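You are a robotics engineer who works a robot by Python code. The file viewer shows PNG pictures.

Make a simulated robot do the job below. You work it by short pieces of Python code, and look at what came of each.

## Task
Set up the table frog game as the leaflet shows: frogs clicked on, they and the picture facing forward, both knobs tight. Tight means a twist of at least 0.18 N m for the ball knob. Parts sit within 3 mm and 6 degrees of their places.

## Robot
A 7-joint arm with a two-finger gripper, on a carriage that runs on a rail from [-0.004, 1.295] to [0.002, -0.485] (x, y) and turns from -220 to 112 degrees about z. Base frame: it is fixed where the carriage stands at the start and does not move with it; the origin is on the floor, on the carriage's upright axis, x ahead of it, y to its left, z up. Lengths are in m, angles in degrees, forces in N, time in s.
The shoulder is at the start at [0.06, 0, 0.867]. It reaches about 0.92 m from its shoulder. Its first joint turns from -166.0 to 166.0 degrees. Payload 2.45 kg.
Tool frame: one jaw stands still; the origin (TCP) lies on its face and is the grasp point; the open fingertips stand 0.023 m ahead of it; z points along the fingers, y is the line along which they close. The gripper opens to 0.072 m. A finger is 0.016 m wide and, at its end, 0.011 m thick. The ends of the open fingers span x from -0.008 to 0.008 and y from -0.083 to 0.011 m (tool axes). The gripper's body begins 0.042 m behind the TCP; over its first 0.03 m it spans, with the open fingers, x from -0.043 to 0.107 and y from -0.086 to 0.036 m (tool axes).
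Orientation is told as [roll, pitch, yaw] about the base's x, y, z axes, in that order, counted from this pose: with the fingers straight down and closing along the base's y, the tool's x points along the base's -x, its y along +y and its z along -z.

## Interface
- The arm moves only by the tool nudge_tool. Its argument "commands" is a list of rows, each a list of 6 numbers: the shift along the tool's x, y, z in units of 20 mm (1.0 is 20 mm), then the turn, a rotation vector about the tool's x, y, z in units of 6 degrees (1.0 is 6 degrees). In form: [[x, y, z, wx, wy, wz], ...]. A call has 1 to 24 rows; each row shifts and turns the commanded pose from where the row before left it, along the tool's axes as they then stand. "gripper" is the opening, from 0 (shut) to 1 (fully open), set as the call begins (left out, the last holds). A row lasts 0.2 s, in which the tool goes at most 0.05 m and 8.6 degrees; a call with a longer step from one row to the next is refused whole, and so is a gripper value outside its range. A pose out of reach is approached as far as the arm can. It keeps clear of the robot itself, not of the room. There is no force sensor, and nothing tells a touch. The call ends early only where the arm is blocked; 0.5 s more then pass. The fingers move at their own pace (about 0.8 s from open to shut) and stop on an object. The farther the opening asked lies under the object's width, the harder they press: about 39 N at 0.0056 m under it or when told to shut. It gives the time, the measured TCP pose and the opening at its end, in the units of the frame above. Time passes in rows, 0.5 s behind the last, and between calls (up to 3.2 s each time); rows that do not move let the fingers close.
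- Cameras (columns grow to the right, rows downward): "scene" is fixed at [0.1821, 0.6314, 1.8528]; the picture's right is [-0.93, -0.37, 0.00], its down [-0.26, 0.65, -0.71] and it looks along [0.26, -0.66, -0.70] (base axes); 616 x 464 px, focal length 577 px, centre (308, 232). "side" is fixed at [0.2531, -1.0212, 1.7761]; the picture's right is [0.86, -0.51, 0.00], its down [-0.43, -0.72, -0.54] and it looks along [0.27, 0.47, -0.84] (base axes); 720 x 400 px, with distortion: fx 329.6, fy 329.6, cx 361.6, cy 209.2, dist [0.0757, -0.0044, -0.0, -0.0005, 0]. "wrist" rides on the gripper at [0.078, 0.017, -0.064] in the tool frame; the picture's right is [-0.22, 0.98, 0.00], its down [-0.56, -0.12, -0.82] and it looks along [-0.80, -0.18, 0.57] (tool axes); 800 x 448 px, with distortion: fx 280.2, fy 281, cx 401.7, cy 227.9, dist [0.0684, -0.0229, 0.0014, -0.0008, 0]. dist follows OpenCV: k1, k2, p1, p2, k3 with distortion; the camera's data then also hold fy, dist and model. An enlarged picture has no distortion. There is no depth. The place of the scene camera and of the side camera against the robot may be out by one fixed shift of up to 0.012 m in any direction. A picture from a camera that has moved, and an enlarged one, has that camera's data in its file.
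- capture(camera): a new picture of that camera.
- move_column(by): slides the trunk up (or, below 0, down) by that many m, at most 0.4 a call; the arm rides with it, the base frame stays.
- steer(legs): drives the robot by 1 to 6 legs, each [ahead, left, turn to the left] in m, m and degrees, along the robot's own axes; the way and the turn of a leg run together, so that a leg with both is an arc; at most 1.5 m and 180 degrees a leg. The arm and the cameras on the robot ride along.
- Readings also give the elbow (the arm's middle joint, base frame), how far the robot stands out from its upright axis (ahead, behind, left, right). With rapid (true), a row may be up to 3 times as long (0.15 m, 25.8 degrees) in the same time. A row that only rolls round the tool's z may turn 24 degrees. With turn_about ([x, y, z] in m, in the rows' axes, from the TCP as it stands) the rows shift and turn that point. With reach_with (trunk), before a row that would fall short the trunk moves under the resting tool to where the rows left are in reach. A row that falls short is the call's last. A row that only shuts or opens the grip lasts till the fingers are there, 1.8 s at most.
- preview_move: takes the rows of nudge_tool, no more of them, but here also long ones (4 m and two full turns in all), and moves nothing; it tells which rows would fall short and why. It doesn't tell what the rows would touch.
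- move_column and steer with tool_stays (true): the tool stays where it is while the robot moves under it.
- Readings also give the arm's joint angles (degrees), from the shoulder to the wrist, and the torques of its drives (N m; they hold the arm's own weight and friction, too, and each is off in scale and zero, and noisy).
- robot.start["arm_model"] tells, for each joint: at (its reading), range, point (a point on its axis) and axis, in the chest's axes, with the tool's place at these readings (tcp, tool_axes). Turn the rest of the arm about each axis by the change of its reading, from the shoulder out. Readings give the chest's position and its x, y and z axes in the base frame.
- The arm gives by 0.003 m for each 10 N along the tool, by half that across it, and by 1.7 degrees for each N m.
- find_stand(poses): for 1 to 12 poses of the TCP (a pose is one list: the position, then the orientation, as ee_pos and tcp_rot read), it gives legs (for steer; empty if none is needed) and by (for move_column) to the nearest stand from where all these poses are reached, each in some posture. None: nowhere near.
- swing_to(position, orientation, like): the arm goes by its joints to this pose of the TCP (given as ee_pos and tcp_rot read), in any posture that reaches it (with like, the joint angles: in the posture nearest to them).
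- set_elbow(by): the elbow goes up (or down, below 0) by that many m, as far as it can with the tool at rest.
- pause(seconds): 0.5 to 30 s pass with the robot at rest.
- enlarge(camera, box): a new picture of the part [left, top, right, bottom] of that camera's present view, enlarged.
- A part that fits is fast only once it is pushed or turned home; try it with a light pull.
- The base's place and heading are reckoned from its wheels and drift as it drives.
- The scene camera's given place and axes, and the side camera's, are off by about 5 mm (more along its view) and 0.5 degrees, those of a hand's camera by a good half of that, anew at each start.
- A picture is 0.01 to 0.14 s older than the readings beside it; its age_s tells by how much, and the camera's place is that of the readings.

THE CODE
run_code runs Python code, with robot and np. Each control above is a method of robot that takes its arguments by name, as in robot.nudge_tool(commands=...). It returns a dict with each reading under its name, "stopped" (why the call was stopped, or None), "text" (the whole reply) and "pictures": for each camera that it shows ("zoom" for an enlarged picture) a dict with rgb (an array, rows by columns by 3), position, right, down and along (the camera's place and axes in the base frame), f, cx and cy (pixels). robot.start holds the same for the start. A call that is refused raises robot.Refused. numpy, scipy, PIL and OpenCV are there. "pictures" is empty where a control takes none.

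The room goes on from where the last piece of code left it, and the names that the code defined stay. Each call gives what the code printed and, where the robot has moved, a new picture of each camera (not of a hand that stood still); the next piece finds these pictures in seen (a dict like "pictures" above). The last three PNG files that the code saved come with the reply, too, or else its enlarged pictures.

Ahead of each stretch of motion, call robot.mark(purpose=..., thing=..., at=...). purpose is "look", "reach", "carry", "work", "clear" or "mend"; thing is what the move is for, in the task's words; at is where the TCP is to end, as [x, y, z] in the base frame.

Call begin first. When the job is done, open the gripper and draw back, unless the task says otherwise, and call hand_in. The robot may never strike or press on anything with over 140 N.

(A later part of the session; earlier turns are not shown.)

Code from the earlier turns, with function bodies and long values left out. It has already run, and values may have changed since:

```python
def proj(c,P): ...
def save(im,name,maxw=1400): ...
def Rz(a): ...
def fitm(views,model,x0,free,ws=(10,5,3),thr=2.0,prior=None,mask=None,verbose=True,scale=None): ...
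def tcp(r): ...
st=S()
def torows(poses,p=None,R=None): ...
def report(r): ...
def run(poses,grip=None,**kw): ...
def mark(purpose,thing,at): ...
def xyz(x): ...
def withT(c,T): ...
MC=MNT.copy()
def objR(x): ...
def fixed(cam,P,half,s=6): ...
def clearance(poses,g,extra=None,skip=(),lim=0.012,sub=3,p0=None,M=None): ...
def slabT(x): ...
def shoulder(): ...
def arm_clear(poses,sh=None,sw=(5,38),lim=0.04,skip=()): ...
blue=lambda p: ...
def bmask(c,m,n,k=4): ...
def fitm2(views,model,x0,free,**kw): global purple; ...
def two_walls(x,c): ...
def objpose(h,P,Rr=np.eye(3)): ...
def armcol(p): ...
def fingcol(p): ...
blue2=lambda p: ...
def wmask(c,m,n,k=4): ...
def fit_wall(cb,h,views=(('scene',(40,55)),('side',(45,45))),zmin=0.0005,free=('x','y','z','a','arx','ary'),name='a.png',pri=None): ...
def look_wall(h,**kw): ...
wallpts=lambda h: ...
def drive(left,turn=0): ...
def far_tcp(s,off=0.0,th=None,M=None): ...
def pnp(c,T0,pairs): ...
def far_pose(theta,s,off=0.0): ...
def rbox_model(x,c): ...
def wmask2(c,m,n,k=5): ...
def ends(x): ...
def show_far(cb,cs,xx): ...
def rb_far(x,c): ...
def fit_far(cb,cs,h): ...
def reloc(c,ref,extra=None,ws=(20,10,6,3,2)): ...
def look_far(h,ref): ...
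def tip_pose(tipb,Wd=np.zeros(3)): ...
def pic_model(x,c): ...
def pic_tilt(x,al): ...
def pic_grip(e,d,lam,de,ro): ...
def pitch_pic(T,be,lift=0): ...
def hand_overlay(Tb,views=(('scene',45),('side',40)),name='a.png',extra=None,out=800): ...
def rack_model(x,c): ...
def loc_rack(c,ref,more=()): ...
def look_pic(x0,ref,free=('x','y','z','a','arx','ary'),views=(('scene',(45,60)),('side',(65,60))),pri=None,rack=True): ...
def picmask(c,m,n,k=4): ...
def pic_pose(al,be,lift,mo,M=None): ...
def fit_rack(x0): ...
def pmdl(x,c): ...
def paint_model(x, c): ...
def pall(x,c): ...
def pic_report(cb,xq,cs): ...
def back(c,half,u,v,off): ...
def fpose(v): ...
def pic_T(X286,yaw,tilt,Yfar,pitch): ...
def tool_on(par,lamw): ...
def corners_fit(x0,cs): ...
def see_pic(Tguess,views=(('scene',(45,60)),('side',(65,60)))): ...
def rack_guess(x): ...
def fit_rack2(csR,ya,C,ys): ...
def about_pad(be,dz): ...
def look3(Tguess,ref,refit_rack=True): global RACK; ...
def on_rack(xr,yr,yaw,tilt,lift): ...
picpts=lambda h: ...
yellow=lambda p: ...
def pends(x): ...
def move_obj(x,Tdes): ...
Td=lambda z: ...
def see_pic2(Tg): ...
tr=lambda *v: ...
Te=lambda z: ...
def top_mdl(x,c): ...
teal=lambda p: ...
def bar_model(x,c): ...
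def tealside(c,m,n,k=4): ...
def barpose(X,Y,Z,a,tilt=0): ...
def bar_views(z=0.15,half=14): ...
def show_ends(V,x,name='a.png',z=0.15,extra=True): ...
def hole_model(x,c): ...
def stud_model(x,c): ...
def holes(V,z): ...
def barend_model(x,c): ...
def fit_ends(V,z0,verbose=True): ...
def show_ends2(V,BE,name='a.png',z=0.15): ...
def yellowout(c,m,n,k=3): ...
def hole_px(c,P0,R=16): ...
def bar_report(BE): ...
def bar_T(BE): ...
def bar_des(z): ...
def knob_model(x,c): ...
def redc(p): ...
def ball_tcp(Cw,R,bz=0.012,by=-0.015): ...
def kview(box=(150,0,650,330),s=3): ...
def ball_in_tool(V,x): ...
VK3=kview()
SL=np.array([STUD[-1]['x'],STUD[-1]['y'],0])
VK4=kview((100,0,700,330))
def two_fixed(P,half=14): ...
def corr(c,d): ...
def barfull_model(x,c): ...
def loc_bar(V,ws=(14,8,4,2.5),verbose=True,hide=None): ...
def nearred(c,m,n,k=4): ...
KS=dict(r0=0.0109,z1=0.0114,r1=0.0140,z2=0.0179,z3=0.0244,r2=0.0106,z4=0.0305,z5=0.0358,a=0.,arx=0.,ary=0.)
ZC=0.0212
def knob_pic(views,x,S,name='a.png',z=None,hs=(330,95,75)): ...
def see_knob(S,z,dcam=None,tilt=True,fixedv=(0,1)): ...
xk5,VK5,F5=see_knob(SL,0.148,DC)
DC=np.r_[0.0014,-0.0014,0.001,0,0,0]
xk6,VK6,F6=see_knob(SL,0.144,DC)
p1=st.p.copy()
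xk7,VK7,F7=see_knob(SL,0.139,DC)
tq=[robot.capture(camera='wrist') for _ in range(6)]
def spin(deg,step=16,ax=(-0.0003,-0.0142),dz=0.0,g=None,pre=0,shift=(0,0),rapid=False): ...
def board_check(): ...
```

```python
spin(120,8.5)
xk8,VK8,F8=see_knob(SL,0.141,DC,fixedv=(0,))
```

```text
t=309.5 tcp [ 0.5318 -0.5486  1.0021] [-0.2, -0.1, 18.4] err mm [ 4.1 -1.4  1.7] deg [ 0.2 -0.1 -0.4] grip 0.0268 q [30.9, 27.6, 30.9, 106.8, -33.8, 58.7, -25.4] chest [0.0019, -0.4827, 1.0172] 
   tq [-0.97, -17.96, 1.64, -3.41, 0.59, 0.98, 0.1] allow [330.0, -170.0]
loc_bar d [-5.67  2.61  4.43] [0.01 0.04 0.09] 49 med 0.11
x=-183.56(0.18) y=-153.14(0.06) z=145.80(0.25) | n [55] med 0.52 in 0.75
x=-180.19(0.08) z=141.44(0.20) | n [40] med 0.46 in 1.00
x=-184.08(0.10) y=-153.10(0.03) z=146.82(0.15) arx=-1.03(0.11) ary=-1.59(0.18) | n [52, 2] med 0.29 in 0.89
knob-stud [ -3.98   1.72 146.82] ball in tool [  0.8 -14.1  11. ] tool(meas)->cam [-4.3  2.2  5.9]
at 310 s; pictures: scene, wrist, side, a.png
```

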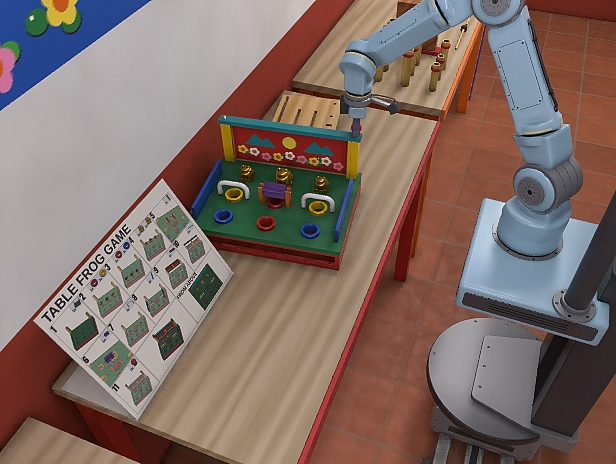

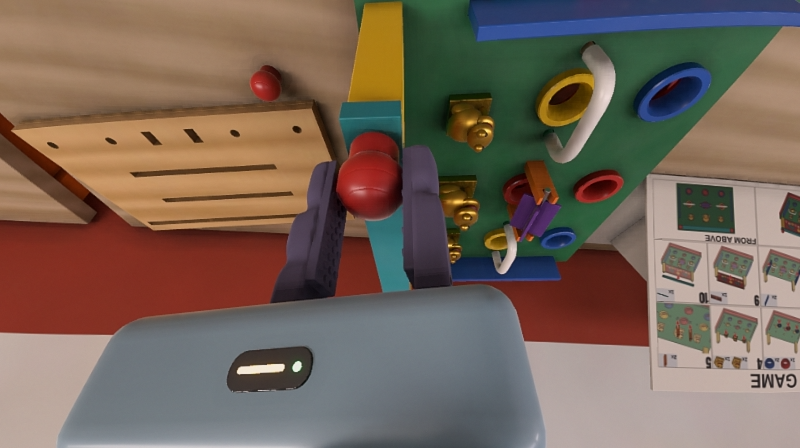

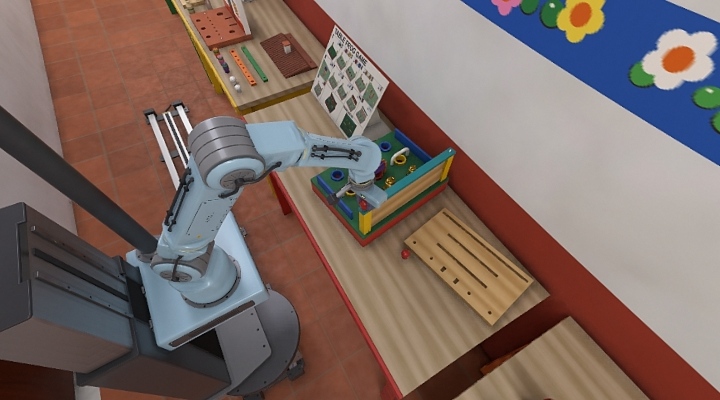

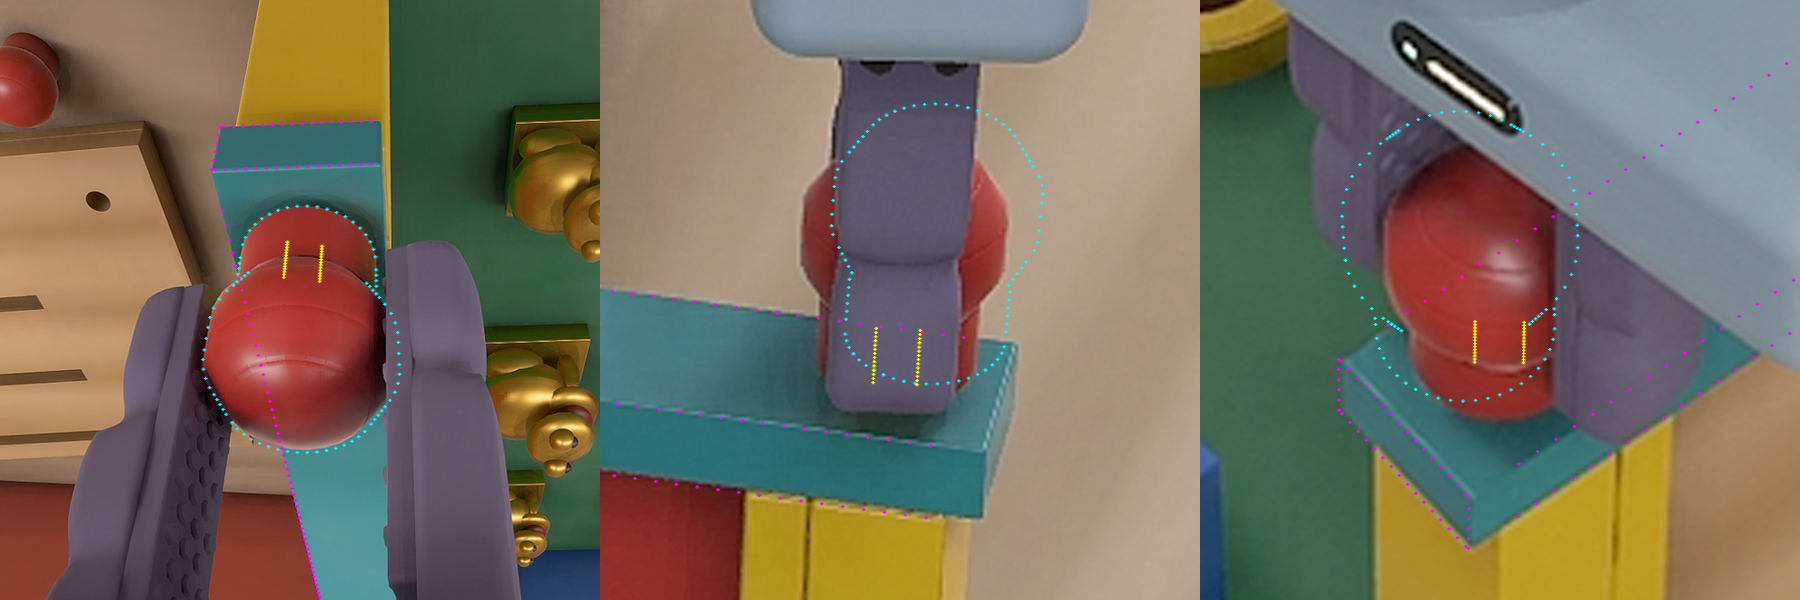

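```python
def knob_z(S,z,F=None,name=None,verbose=True):
    F=two_fixed(S+[0,0,0.152],16) if F is None else F
    x=fitm(F,knob_model,dict(KS,x=S[0],y=S[1],z=z),['z'],ws=(6,4,3),mask=nearred,verbose=verbose)
    x2=fitm(F,knob_model,x,['x','y','z'],ws=(4,3),mask=nearred,verbose=verbose,prior=dict(x=0.0005,y=0.0005))
    if name: knob_pic(F,x,S,name,z=0.15,hs=(95,75))
    return x['z'],F
knob_z(SL,0.141,F7); knob_z(SL,0.141,F8,'a.png')
def ball_rel(V,x0=None):
    Vt=withT(V,MC)
    x=fitm([Vt],knob_model,dict(KS,x=0,y=-0.0145,z=0.034,Rb=np.diag([1,-1,-1.])) if x0 is None else x0,['x','y','z'],ws=(24,12,6,3),mask=nearred,verbose=False)
    b=xyz(x)+objR(x)@[0,0,ZC]; print('ball in tool',(b*1000).round(2),'px',proj(Vt,b)[0].round(1)); return b
for V in (VK3,VK4,VK5,VK6,VK7,VK8): ball_rel(V)
```

```text
z=141.20(0.08) | n [41, 20] med 0.38 in 0.82
x=-179.95(0.06) y=-154.89(0.07) z=141.12(0.08) | n [42, 20] med 0.32 in 0.82
z=140.59(0.15) | n [40, 30] med 0.46 in 0.99
x=-179.98(0.05) y=-154.60(0.09) z=140.40(0.11) | n [40, 30] med 0.36 in 0.97
ball in tool [ -1.02 -15.13  14.  ] px [656.8 542.8]
ball in tool [ -0.49 -14.86  13.12] px [802.1 549.6]
ball in tool [ -0.49 -14.86  13.14] px [802.1 549.4]
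ball in tool [ -0.6 -14.9  13.5] px [802.2 548.1]
ball in tool [ -0.57 -14.86  13.43] px [802.4 548.3]
ball in tool [ -0.15 -14.7   12.02] px [801.9 553.7]
at 310 s; pictures: a.png
```

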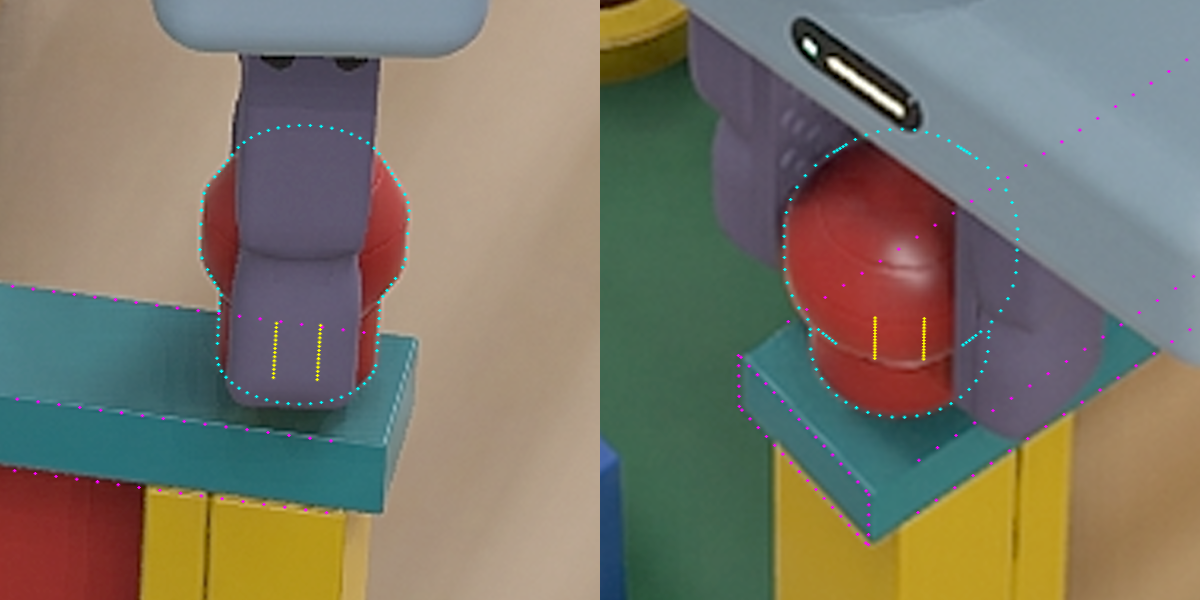

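```python
AX=np.array([0.0008,-0.0141,0.0125])
def arc(deg,Cend,step=8.4,ax=AX,nb=3,p=None,R=None,dzs=0.0,ease=True):
    """turn about the vertical through the tool point ax (+ clockwise); that point goes to Cend within nb rows, then sinks by dzs"""
    p=st.p if p is None else p; R=st.R if R is None else R
    C0=p+R@ax; n=int(np.ceil(abs(deg)/step+(1 if ease else 0))); w=np.ones(n)
    if ease and n>2: w[0]=w[-1]=0.5
    f=np.cumsum(w)/w.sum(); out=[]
    for i,k in enumerate(f):
        C=C0+(np.asarray(Cend)-C0)*min(1,(i+1)/nb)+[0,0,-dzs*k]; Q=Rz(-deg*k)@R; out.append((C-Q@ax,Q))
    return out
def turnlog(r=None):
    r=st.last; p,R=tcp(r); print('   axis meas',((p+R@AX)*1000).round(1),'tq',r['joint torques'],'allow',r.get("joints allow a turn about the tool's z of"))
CC=np.array([0.5343,-0.5620,(st.p+st.R@AX)[2]+0.0003])
ps=arc(190,CC)
b=clearance(ps,0.027,skip=('studL','studR'),lim=0.02)
mark('work','red ball knob',ps[-1][0]); run(ps); turnlog()
zk,F9=knob_z(SL,0.140,name='a.png'); VK9=kview((100,0,700,330)); ball_rel(VK9)
```

```text
clearance: mov-bar 11.4@1, fix-bar 11.5@1 | rows 24
t=314.6 tcp [ 0.5355 -0.5744  1.0012] [-0.3, -0.2, -171.7] err mm [0.  1.7 0.5] deg [ 0.3 -0.2 -0.3] grip 0.0268 q [-0.7, 26.8, -15.9, 104.6, -6.2, 58.6, 136.1] chest [0.0014, -0.4824, 1.0168] 
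   axis meas [ 534.2 -560.3  988.8] tq [0.51, -21.92, -1.41, -7.73, 0.22, -0.38, 0.08] allow [150.0, -350.0]
z=140.15(0.16) | n [36, 22] med 0.44 in 0.95
x=-179.95(0.06) y=-154.80(0.15) z=140.00(0.17) | n [37, 23] med 0.43 in 0.97
ball in tool [ -0.55 -14.74  11.98] px [802.6 555.9]
at 315 s; pictures: scene, wrist, side, a.png
```

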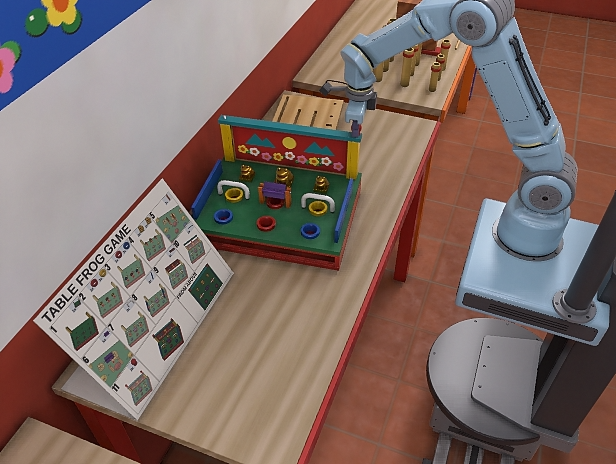

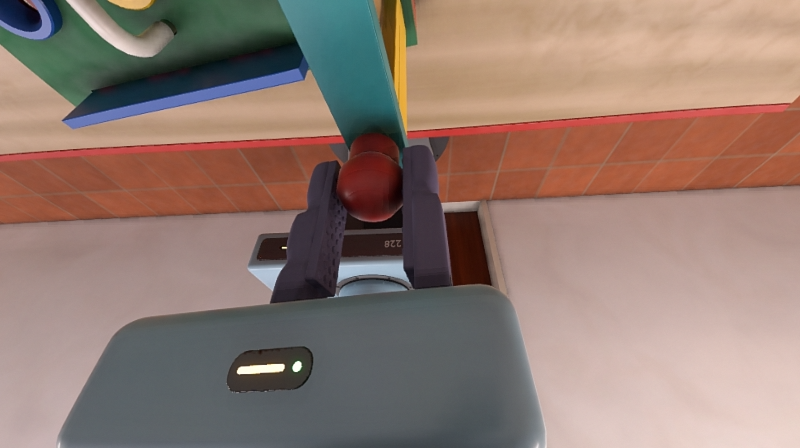

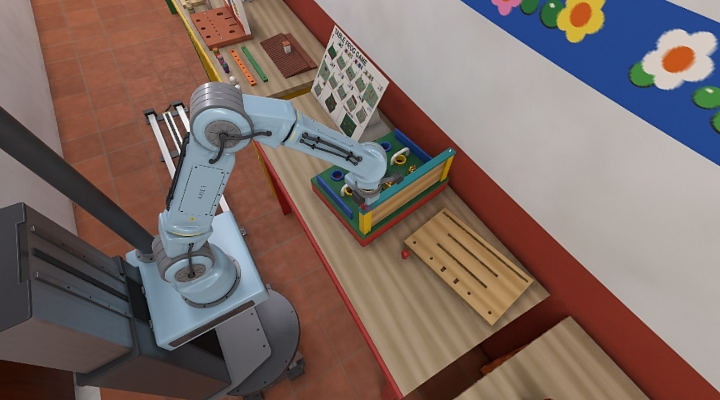

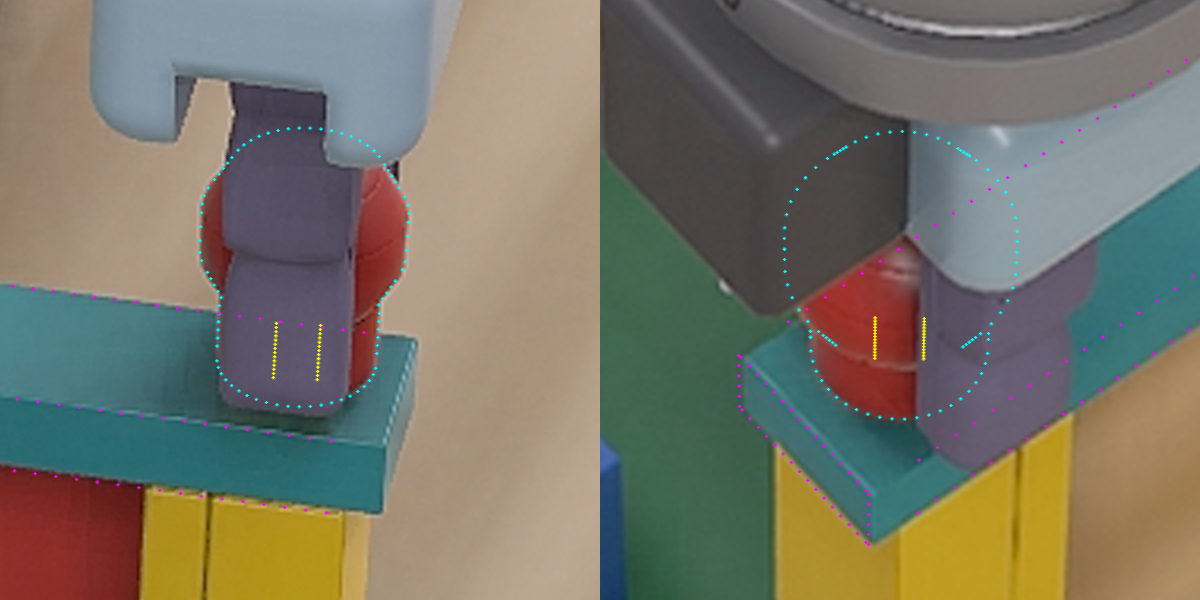

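```python
def wind_back(deg,Cend,gopen=0.039,step=17.,side=0.0055,ax=None):
    ax=AX if ax is None else ax
    ax2=ax-[0,side,0]; C0=st.p+st.R@ax; Cend=np.asarray(Cend)
    n=int(np.ceil(abs(deg)/step))+2; w=np.ones(n); w[0]=w[-1]=0.15; w[1]=w[-2]=0.7; f=np.cumsum(w)/w.sum(); out=[(st.p,st.R)]*2
    for i,k in enumerate(f):
        s=min(1,(i+1)/1.5,(n-1-i)/2.0+0.0); a=ax+(ax2-ax)*s; Q=Rz(deg*k)@st.R; C=C0+(Cend-C0)*min(1,(i+1)/3); out.append((C-Q@a,Q))
    return out
CC=np.array([0.5346,-0.5622,0.9893])
ps=wind_back(335,CC,step=18); print(len(ps))
print(robot.preview_move(commands=torows(ps))['text'][:200])
mark('work','red ball knob',ps[-1][0]); run(ps,0.039,rapid=True); turnlog()
zk,F10=knob_z(SL,0.140,name='a.png'); VK10=kview((100,0,700,330)); ball_rel(VK10)
```

```text
23
every row is in reach
t=319.9 tcp [ 0.5291 -0.5753  1.0019] [-0.1, -0.1, 162.9] err mm [-0.6  0.1  0.1] deg [ 0.1 -0.1  0.1] grip 0.0390 q [51.9, 38.3, 59.8, 106.0, -57.6, 69.3, -158.1] chest [0.0017, -0.4826, 1.0174] 
   axis meas [ 534.  -562.   989.4] tq [-0.79, -21.43, 4.49, -6.58, 0.39, -0.08, 0.0] allow [360.0, -20.0]
z=140.39(0.08) | n [35, 19] med 0.37 in 0.87
x=-180.06(0.05) y=-154.67(0.13) z=140.47(0.11) | n [35, 18] med 0.30 in 0.87
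ball in tool [ -1.62 -15.42  12.32] px [800.2 560.1]
at 320 s; pictures: scene, wrist, side, a.png
```

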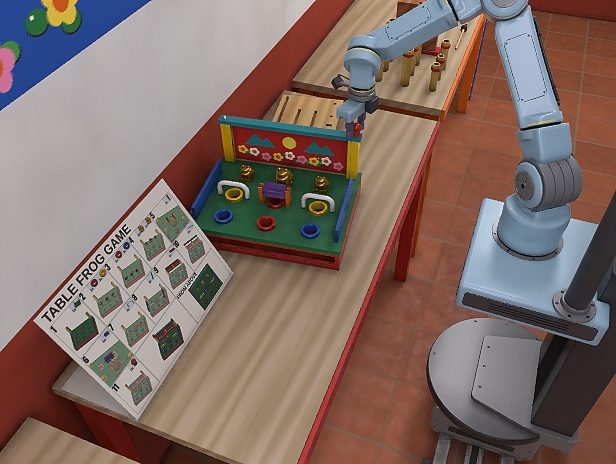

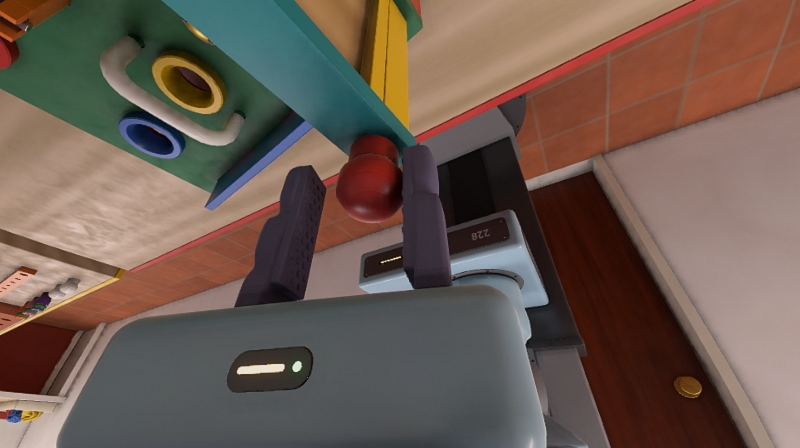

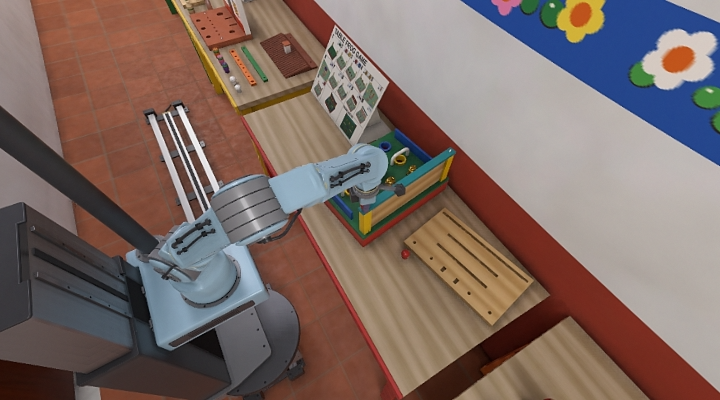

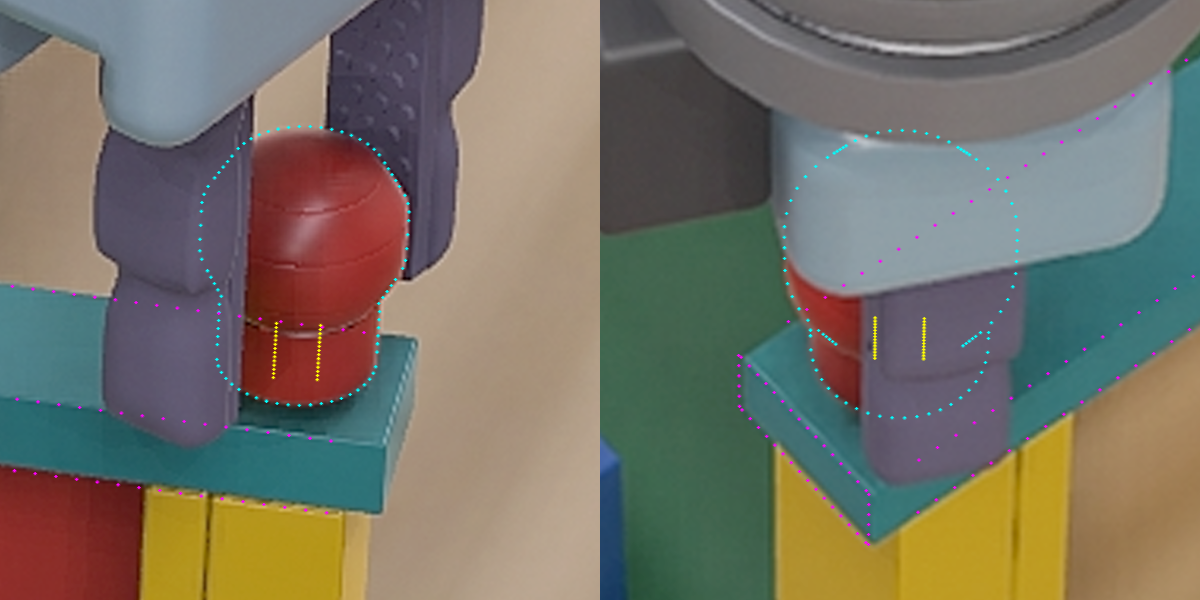

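```python
AX=np.array([0.0003,-0.0141,0.0125])
def stroke(deg,CC,g=0.025,pitch=0.001):
    ps=[(st.p,st.R)]*2+arc(deg,CC,dzs=pitch*deg/360)
    mark('work','red ball knob',ps[-1][0])
    h=(len(ps)+1)//2 if len(ps)>24 else len(ps)
    run(ps[:h],g); turnlog()
    if ps[h:]: run(ps[h:]); turnlog()
CC=np.array([0.5344,-0.5619,0.9888])
stroke(360,CC)
zk,F=knob_z(SL,0.139,name='a.png'); V=kview((100,0,700,330)); ball_rel(V)
```

```text
t=325.3 tcp [ 0.5372 -0.5493  1.0008] [0.0, 0.0, -8.8] err mm [-0.1 -1.2 -0. ] deg [0.  0.  0.2] grip 0.0265 q [25.6, 27.4, 23.9, 105.5, -29.7, 58.4, -1.8] chest [0.0015, -0.4826, 1.0174] 
   axis meas [ 534.7 -563.2  988.3] tq [-1.05, -22.15, 2.31, -8.11, 0.21, -0.41, 0.05] allow [310.0, -190.0]
t=330.2 tcp [ 0.5293 -0.5757  1.0001] [0.0, 0.3, 163.1] err mm [-0.2 -0.6 -0.2] deg [ 0.   0.3 -0.1] grip 0.0265 q [-6.5, 27.0, -23.5, 106.2, -1.5, 57.7, 157.5] chest [0.0018, -0.4826, 1.0176] 
   axis meas [ 533.7 -562.3  987.6] tq [-0.1, -22.64, -1.18, -7.32, 0.32, 0.06, 0.02] allow [120.0, -360.0]
z=139.47(0.08) | n [26, 19] med 0.30 in 0.96
x=-180.10(0.06) y=-154.72(0.13) z=139.53(0.12) | n [26, 19] med 0.29 in 0.96
ball in tool [ -1.63 -14.94  12.24] px [803.6 560.1]
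at 330 s; pictures: scene, wrist, side, a.png
```

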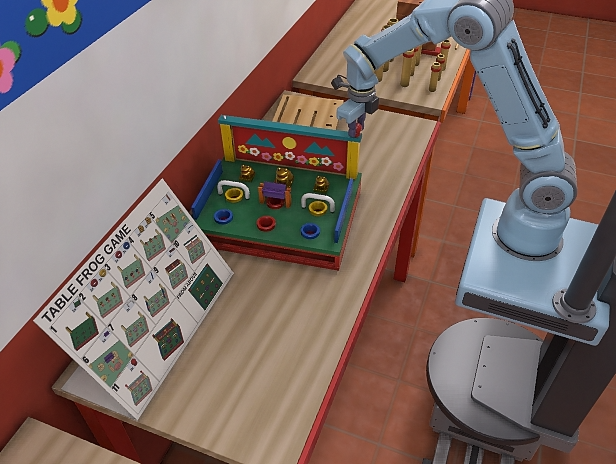

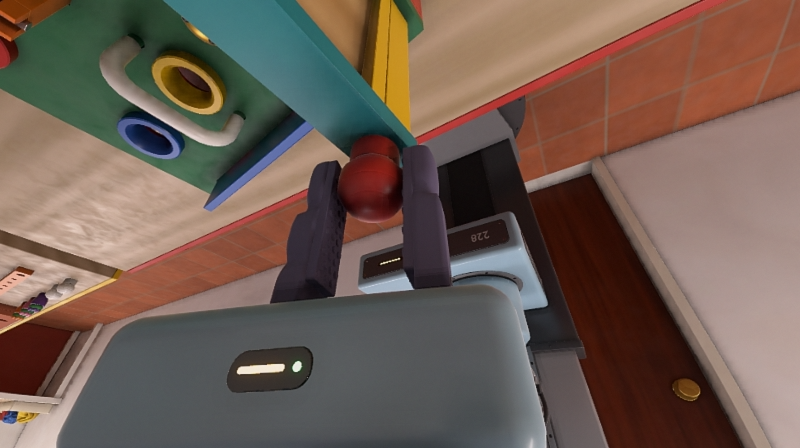

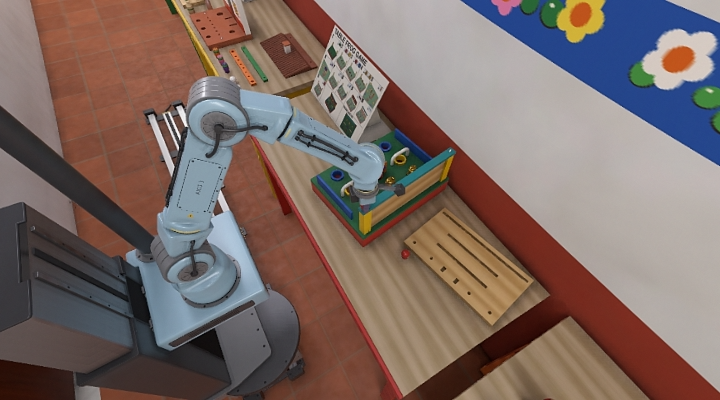

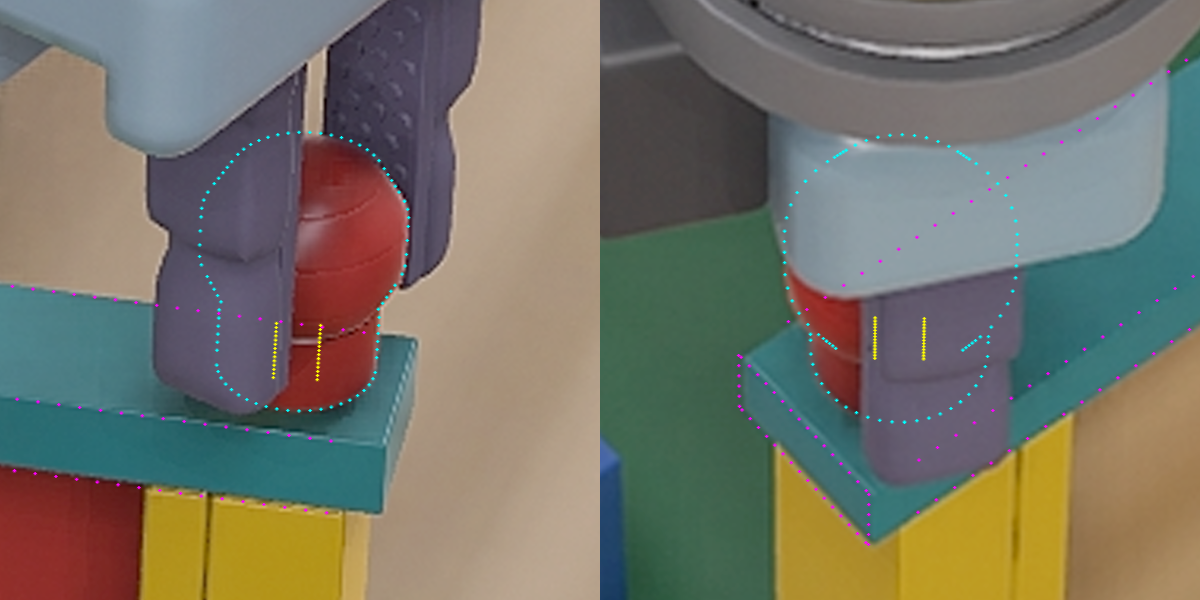

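```python
def cycle(deg_back,deg,CC,g=0.025):
    ps=wind_back(deg_back,CC,step=18.1); mark('work','red ball knob',ps[-1][0]); run(ps,0.039,rapid=True); turnlog()
    V=kview((100,0,700,330)); b=ball_rel(V); assert abs(b[0]+0.001)<0.0025 and abs(b[1]+0.0152)<0.0015, 'off'
    stroke(deg,CC,g)
CC=np.array([0.5344,-0.5619,0.9878])
cycle(360,360,CC)
zk,F=knob_z(SL,0.1385,name='a.png'); V=kview((100,0,700,330)); ball_rel(V)
```

```text
t=335.8 tcp [ 0.5295 -0.5761  1.0012] [0.1, 0.0, 162.7] err mm [-0.5 -0.8  0.9] deg [-0.1 -0.   0.3] grip 0.0390 q [51.9, 38.4, 59.9, 106.0, -58.0, 69.4, -157.8] chest [0.0017, -0.4826, 1.0175] 
   axis meas [ 534.  -562.7  988.7] tq [-0.47, -21.19, 4.4, -6.29, 0.21, -0.04, 0.01] allow [360.0, -20.0]
ball in tool [ -1.8  -15.5   13.13] px [800.5 556.7]
t=341.0 tcp [ 0.5375 -0.5492  1.0003] [0.1, -0.1, -8.7] err mm [ 0.2 -1.1  0.5] deg [-0.1 -0.1  0.1] grip 0.0268 q [26.2, 27.5, 24.7, 105.5, -30.1, 58.6, -1.7] chest [0.0016, -0.4826, 1.0167] 
   axis meas [ 535.1 -563.1  987.8] tq [-1.28, -22.75, 2.15, -7.85, 0.26, -0.26, -0.03] allow [310.0, -190.0]
t=346.5 tcp [ 0.5299 -0.5742  1.0006] [-0.4, -0.3, 162.8] err mm [0.4 0.9 1.3] deg [ 0.4 -0.3  0.2] grip 0.0268 q [-5.8, 27.1, -22.7, 106.0, -2.0, 58.2, 158.0] chest [0.0032, -0.4825, 1.0177] 
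   axis meas [ 534.3 -560.7  988.2] tq [-0.8, -26.49, -2.28, -8.52, 0.1, 0.01, -0.09] allow [120.0, -360.0]
z=138.49(0.08) | n [27, 19] med 0.33 in 0.96
x=-180.11(0.07) y=-154.70(0.16) z=138.57(0.14) | n [27, 19] med 0.36 in 0.96
ball in tool [ -1.41 -14.85  12.84] px [804.  555.6]
at 347 s; pictures: scene, wrist, side, a.png
```

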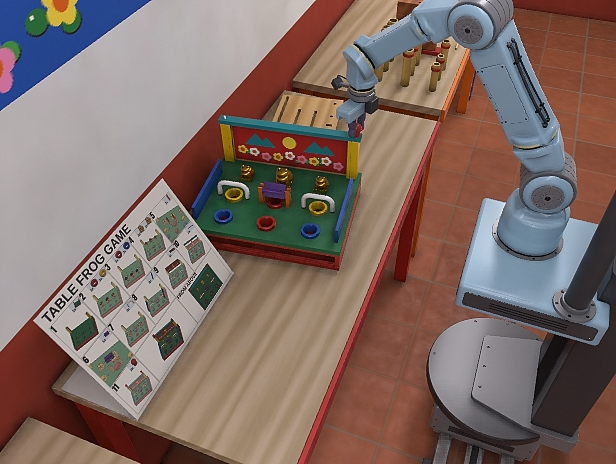

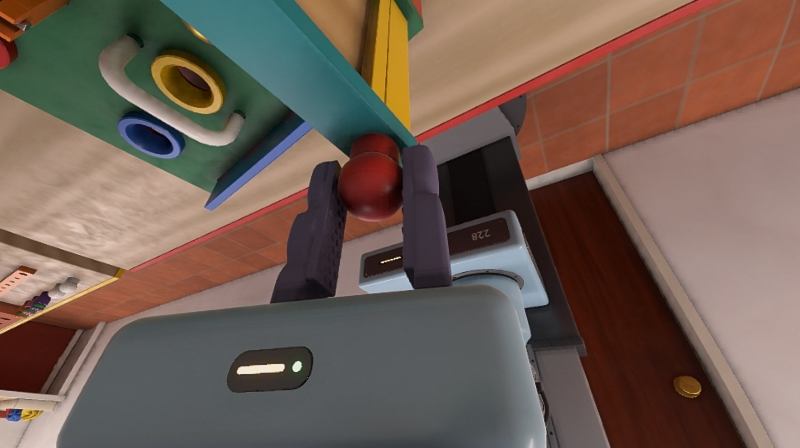

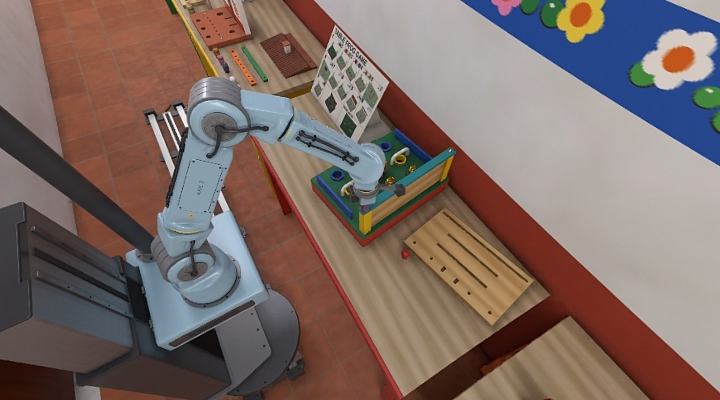

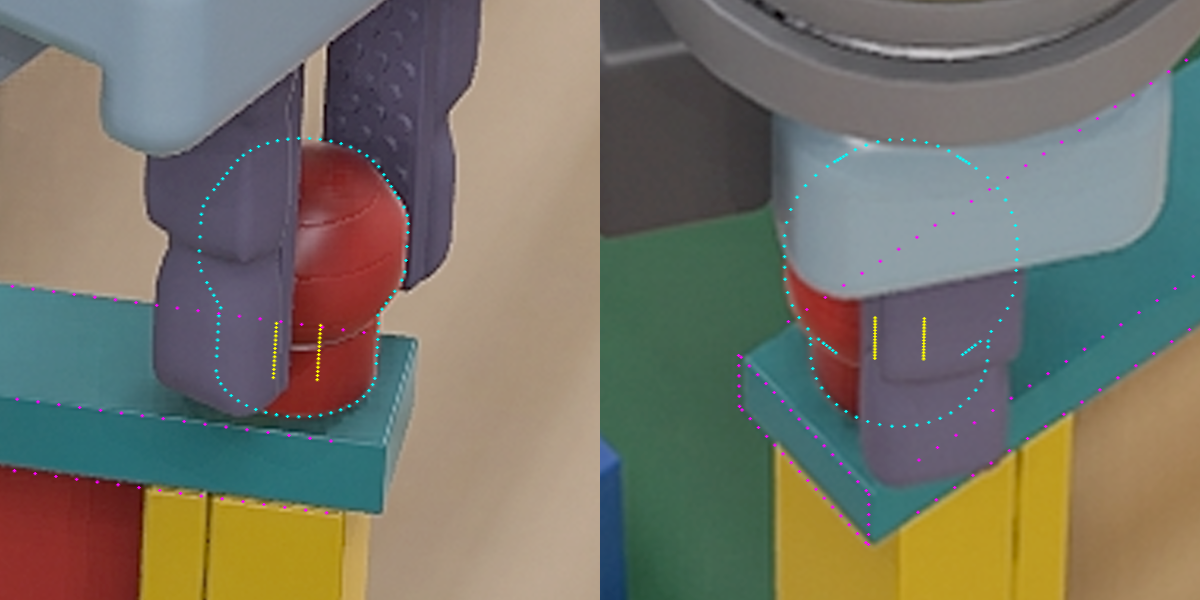

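```python
CC=np.array([0.5344,-0.5619,0.9868])
cycle(360,360,CC)
zk,F=knob_z(SL,0.1375,name='a.png'); V=kview((100,0,700,330)); ball_rel(V)
```

```text
t=352.2 tcp [ 0.5285 -0.576   1.0018] [-0.1, 0.1, 162.9] err mm [-1.5 -0.7  2.5] deg [0.1 0.1 0.1] grip 0.0389 q [52.2, 38.5, 60.5, 106.0, -58.3, 69.7, -157.8] chest [0.0018, -0.4833, 1.0184] 
   axis meas [ 533.  -562.6  989.3] tq [-1.33, -21.94, 5.56, -5.45, 0.69, -0.1, 0.02] allow [360.0, -20.0]
ball in tool [ -1.75 -15.39  14.84] px [801.9 547.2]
t=357.4 tcp [ 0.5367 -0.5502  1.0013] [0.0, 0.3, -8.7] err mm [-0.6 -2.1  2.5] deg [-0.   0.3  0.1] grip 0.0269 q [26.3, 27.6, 25.0, 105.4, -30.4, 58.9, -1.4] chest [0.0029, -0.4839, 1.0193] 
   axis meas [ 534.2 -564.1  988.8] tq [-2.57, -22.45, 3.09, -7.44, 0.68, -0.05, 0.04] allow [310.0, -190.0]
t=362.4 tcp [ 0.53   -0.575   1.0013] [0.0, -0.1, 163.0] err mm [0.5 0.1 3. ] deg [ 0.  -0.1  0. ] grip 0.0269 q [-5.3, 26.7, -21.8, 106.0, -2.9, 58.1, 158.7] chest [0.0017, -0.4828, 1.0159] 
   axis meas [ 534.4 -561.6  988.8] tq [0.33, -23.35, -1.56, -7.49, 0.41, 0.2, 0.0] allow [120.0, -360.0]
z=137.48(0.12) | n [29, 20] med 0.43 in 0.88
x=-180.09(0.09) y=-154.66(0.18) z=137.57(0.17) | n [29, 20] med 0.41 in 0.88
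ball in tool [ -1.31 -14.96  14.91] px [804.  544.2]
at 362 s; pictures: scene, wrist, side, a.png
```

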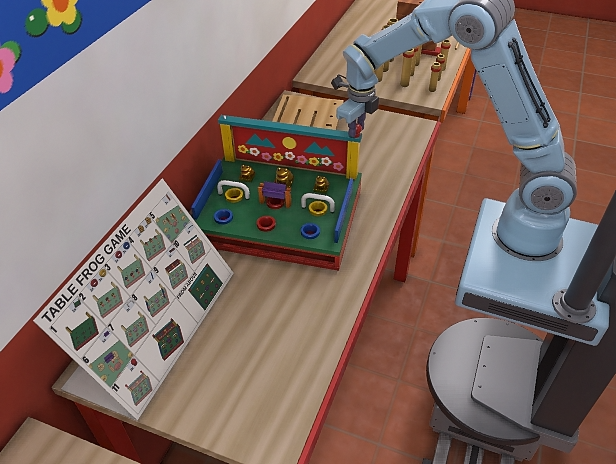

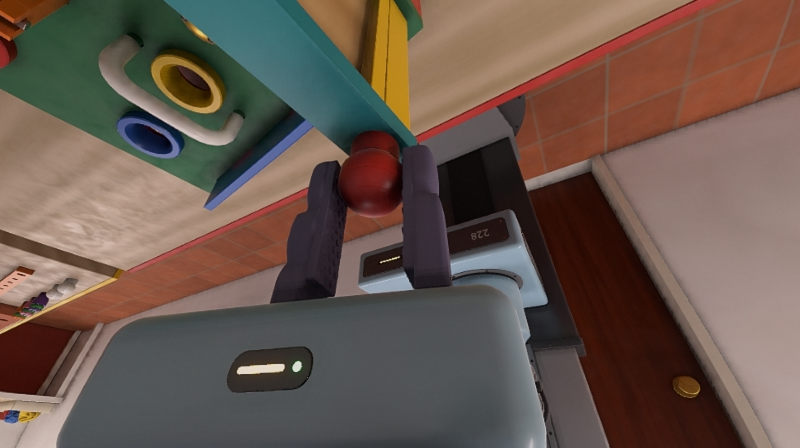

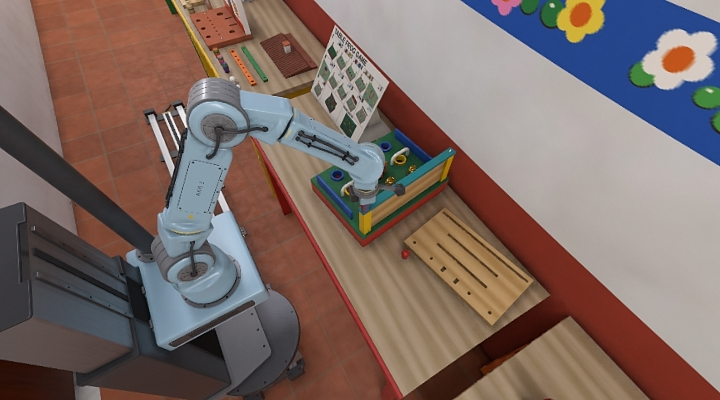

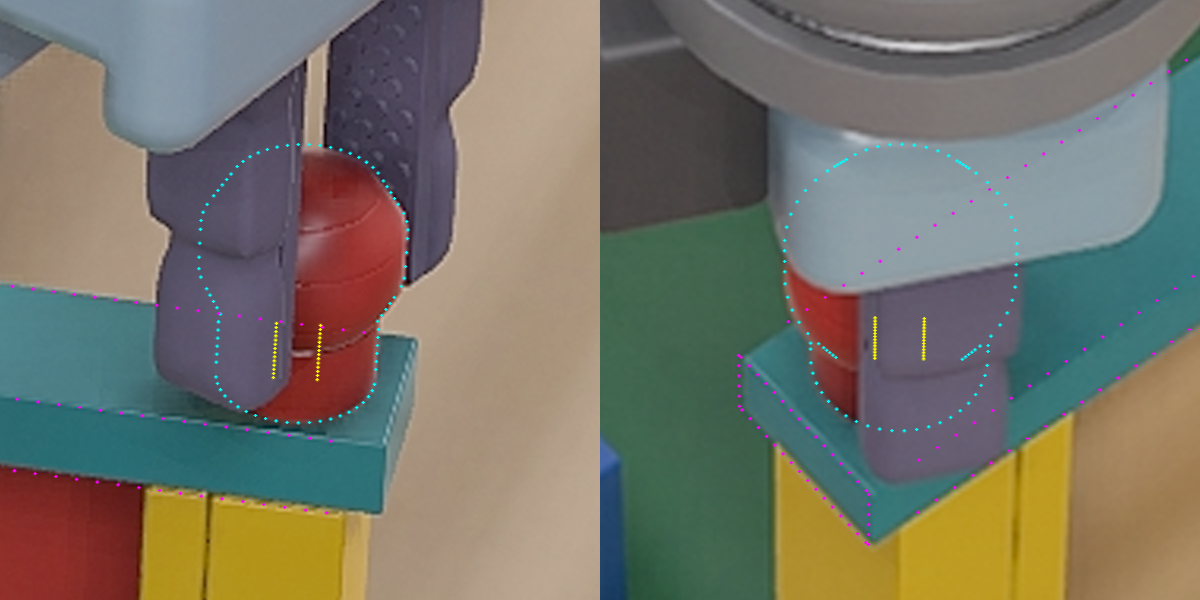

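```python
CC=np.array([0.5346,-0.5617,0.9842])
cycle(360,150,CC)
zk,F=knob_z(SL,0.137,name='a.png'); V=kview((100,0,700,330)); ball_rel(V)
```

```text
t=368.3 tcp [ 0.5292 -0.5763  0.9994] [0.0, 0.0, 162.9] err mm [-1.  -1.2  2.7] deg [0.  0.  0.1] grip 0.0388 q [52.4, 38.8, 60.9, 106.1, -58.8, 69.8, -157.4] chest [0.0013, -0.483, 1.0155] 
   axis meas [ 533.6 -562.9  986.9] tq [-2.13, -20.67, 5.5, -6.21, 0.51, -0.41, 0.07] allow [360.0, -20.0]
ball in tool [ -1.24 -15.4   14.35] px [800.5 547.3]
t=373.2 tcp [ 0.5333 -0.5493  0.9989] [0.1, -0.3, 12.8] err mm [ 1.1 -1.5  2.6] deg [-0.1 -0.3  0.2] grip 0.0268 q [30.5, 28.0, 30.3, 106.7, -33.2, 58.2, -20.0] chest [0.0025, -0.4834, 1.0172] 
   axis meas [ 536.2 -563.1  986.4] tq [-1.42, -22.53, 2.59, -6.02, 0.68, 0.4, 0.15] allow [330.0, -170.0]
z=136.99(0.14) | n [41, 30] med 0.45 in 0.97
x=-179.89(0.03) y=-154.70(0.06) z=136.69(0.07) | n [40, 31] med 0.23 in 0.97
ball in tool [ -0.59 -15.01  13.03] px [801.2 550.7]
at 373 s; pictures: scene, wrist, side, a.png
```

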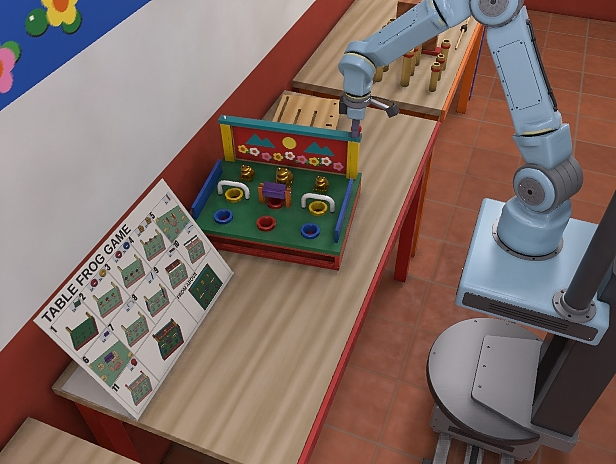

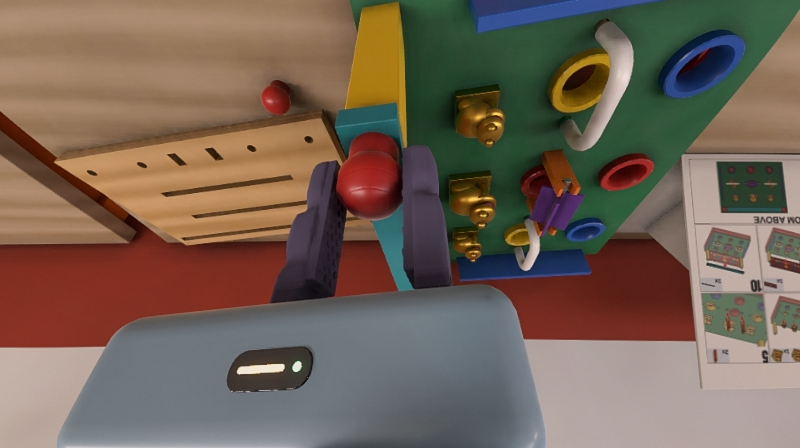

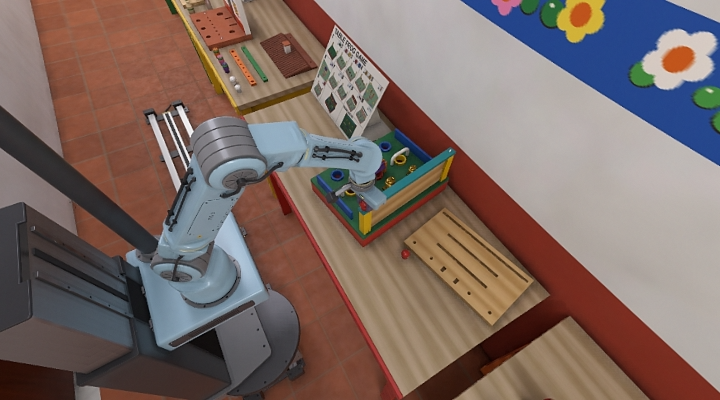

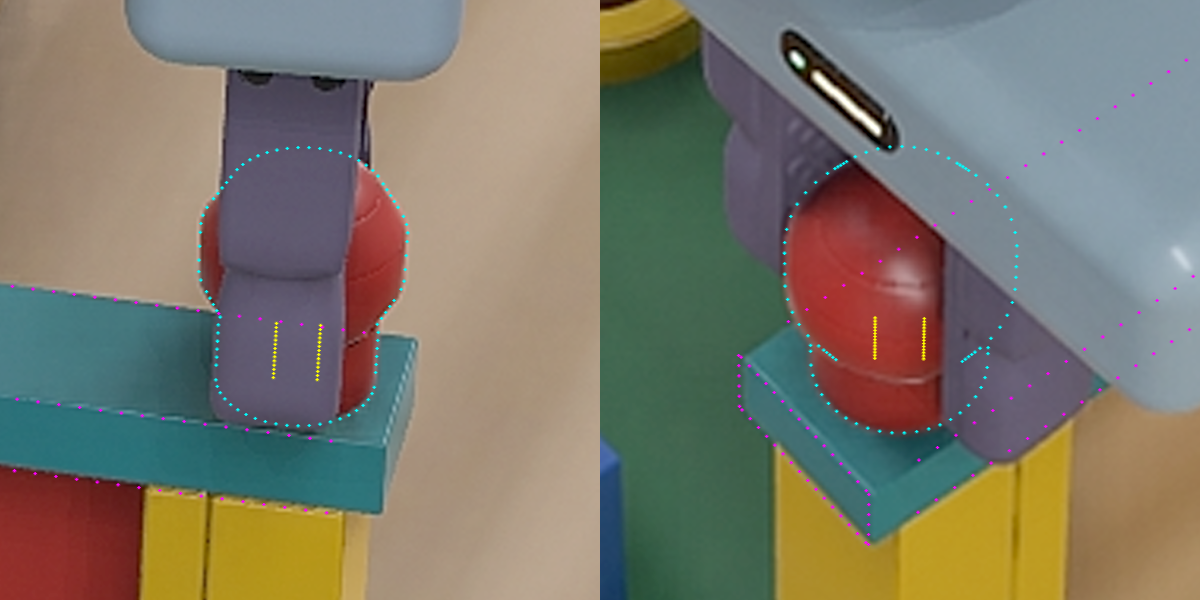

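```python
def tq_avg(n=3):
    T=[st.last['joint torques']]+[robot.pause(seconds=0.5)['joint torques'] for _ in range(n-1)]
    T=np.array(T); print('   J7',T[:,6],'mean',T.mean(0).round(2)); return T.mean(0)
C=st.p+st.R@AX
ps=arc(30,C,step=7.5,ease=False); mark('work','red ball knob',ps[-1][0]); run(ps); turnlog(); tq_avg(3)
V=kview((100,0,700,330)); ball_rel(V); zk,F=knob_z(SL,0.137,name='a.png')
```

```text
t=374.3 tcp [ 0.54   -0.5504  0.9984] [-0.2, 0.1, -16.9] err mm [ 0.  -2.1  2.1] deg [ 0.2  0.1 -0.1] grip 0.0273 q [24.3, 27.7, 22.3, 105.0, -29.1, 58.4, 5.8] chest [0.0025, -0.4833, 1.0172] 
   axis meas [ 535.6 -563.8  985.9] tq [-1.36, -23.09, 2.34, -6.68, 0.77, 0.28, 0.21] allow [300.0, -200.0]
   J7 [0.21 0.1  0.13] mean [ -1.19 -23.07   2.46  -6.77   0.65   0.28   0.15]
ball in tool [  0.38 -14.59  11.92] px [801.5 551.4]
z=137.25(0.12) | n [30, 11] med 0.43 in 0.88
x=-180.09(0.09) y=-154.83(0.22) z=137.24(0.19) | n [30, 11] med 0.43 in 0.88
at 375 s; pictures: scene, wrist, side, a.png
```

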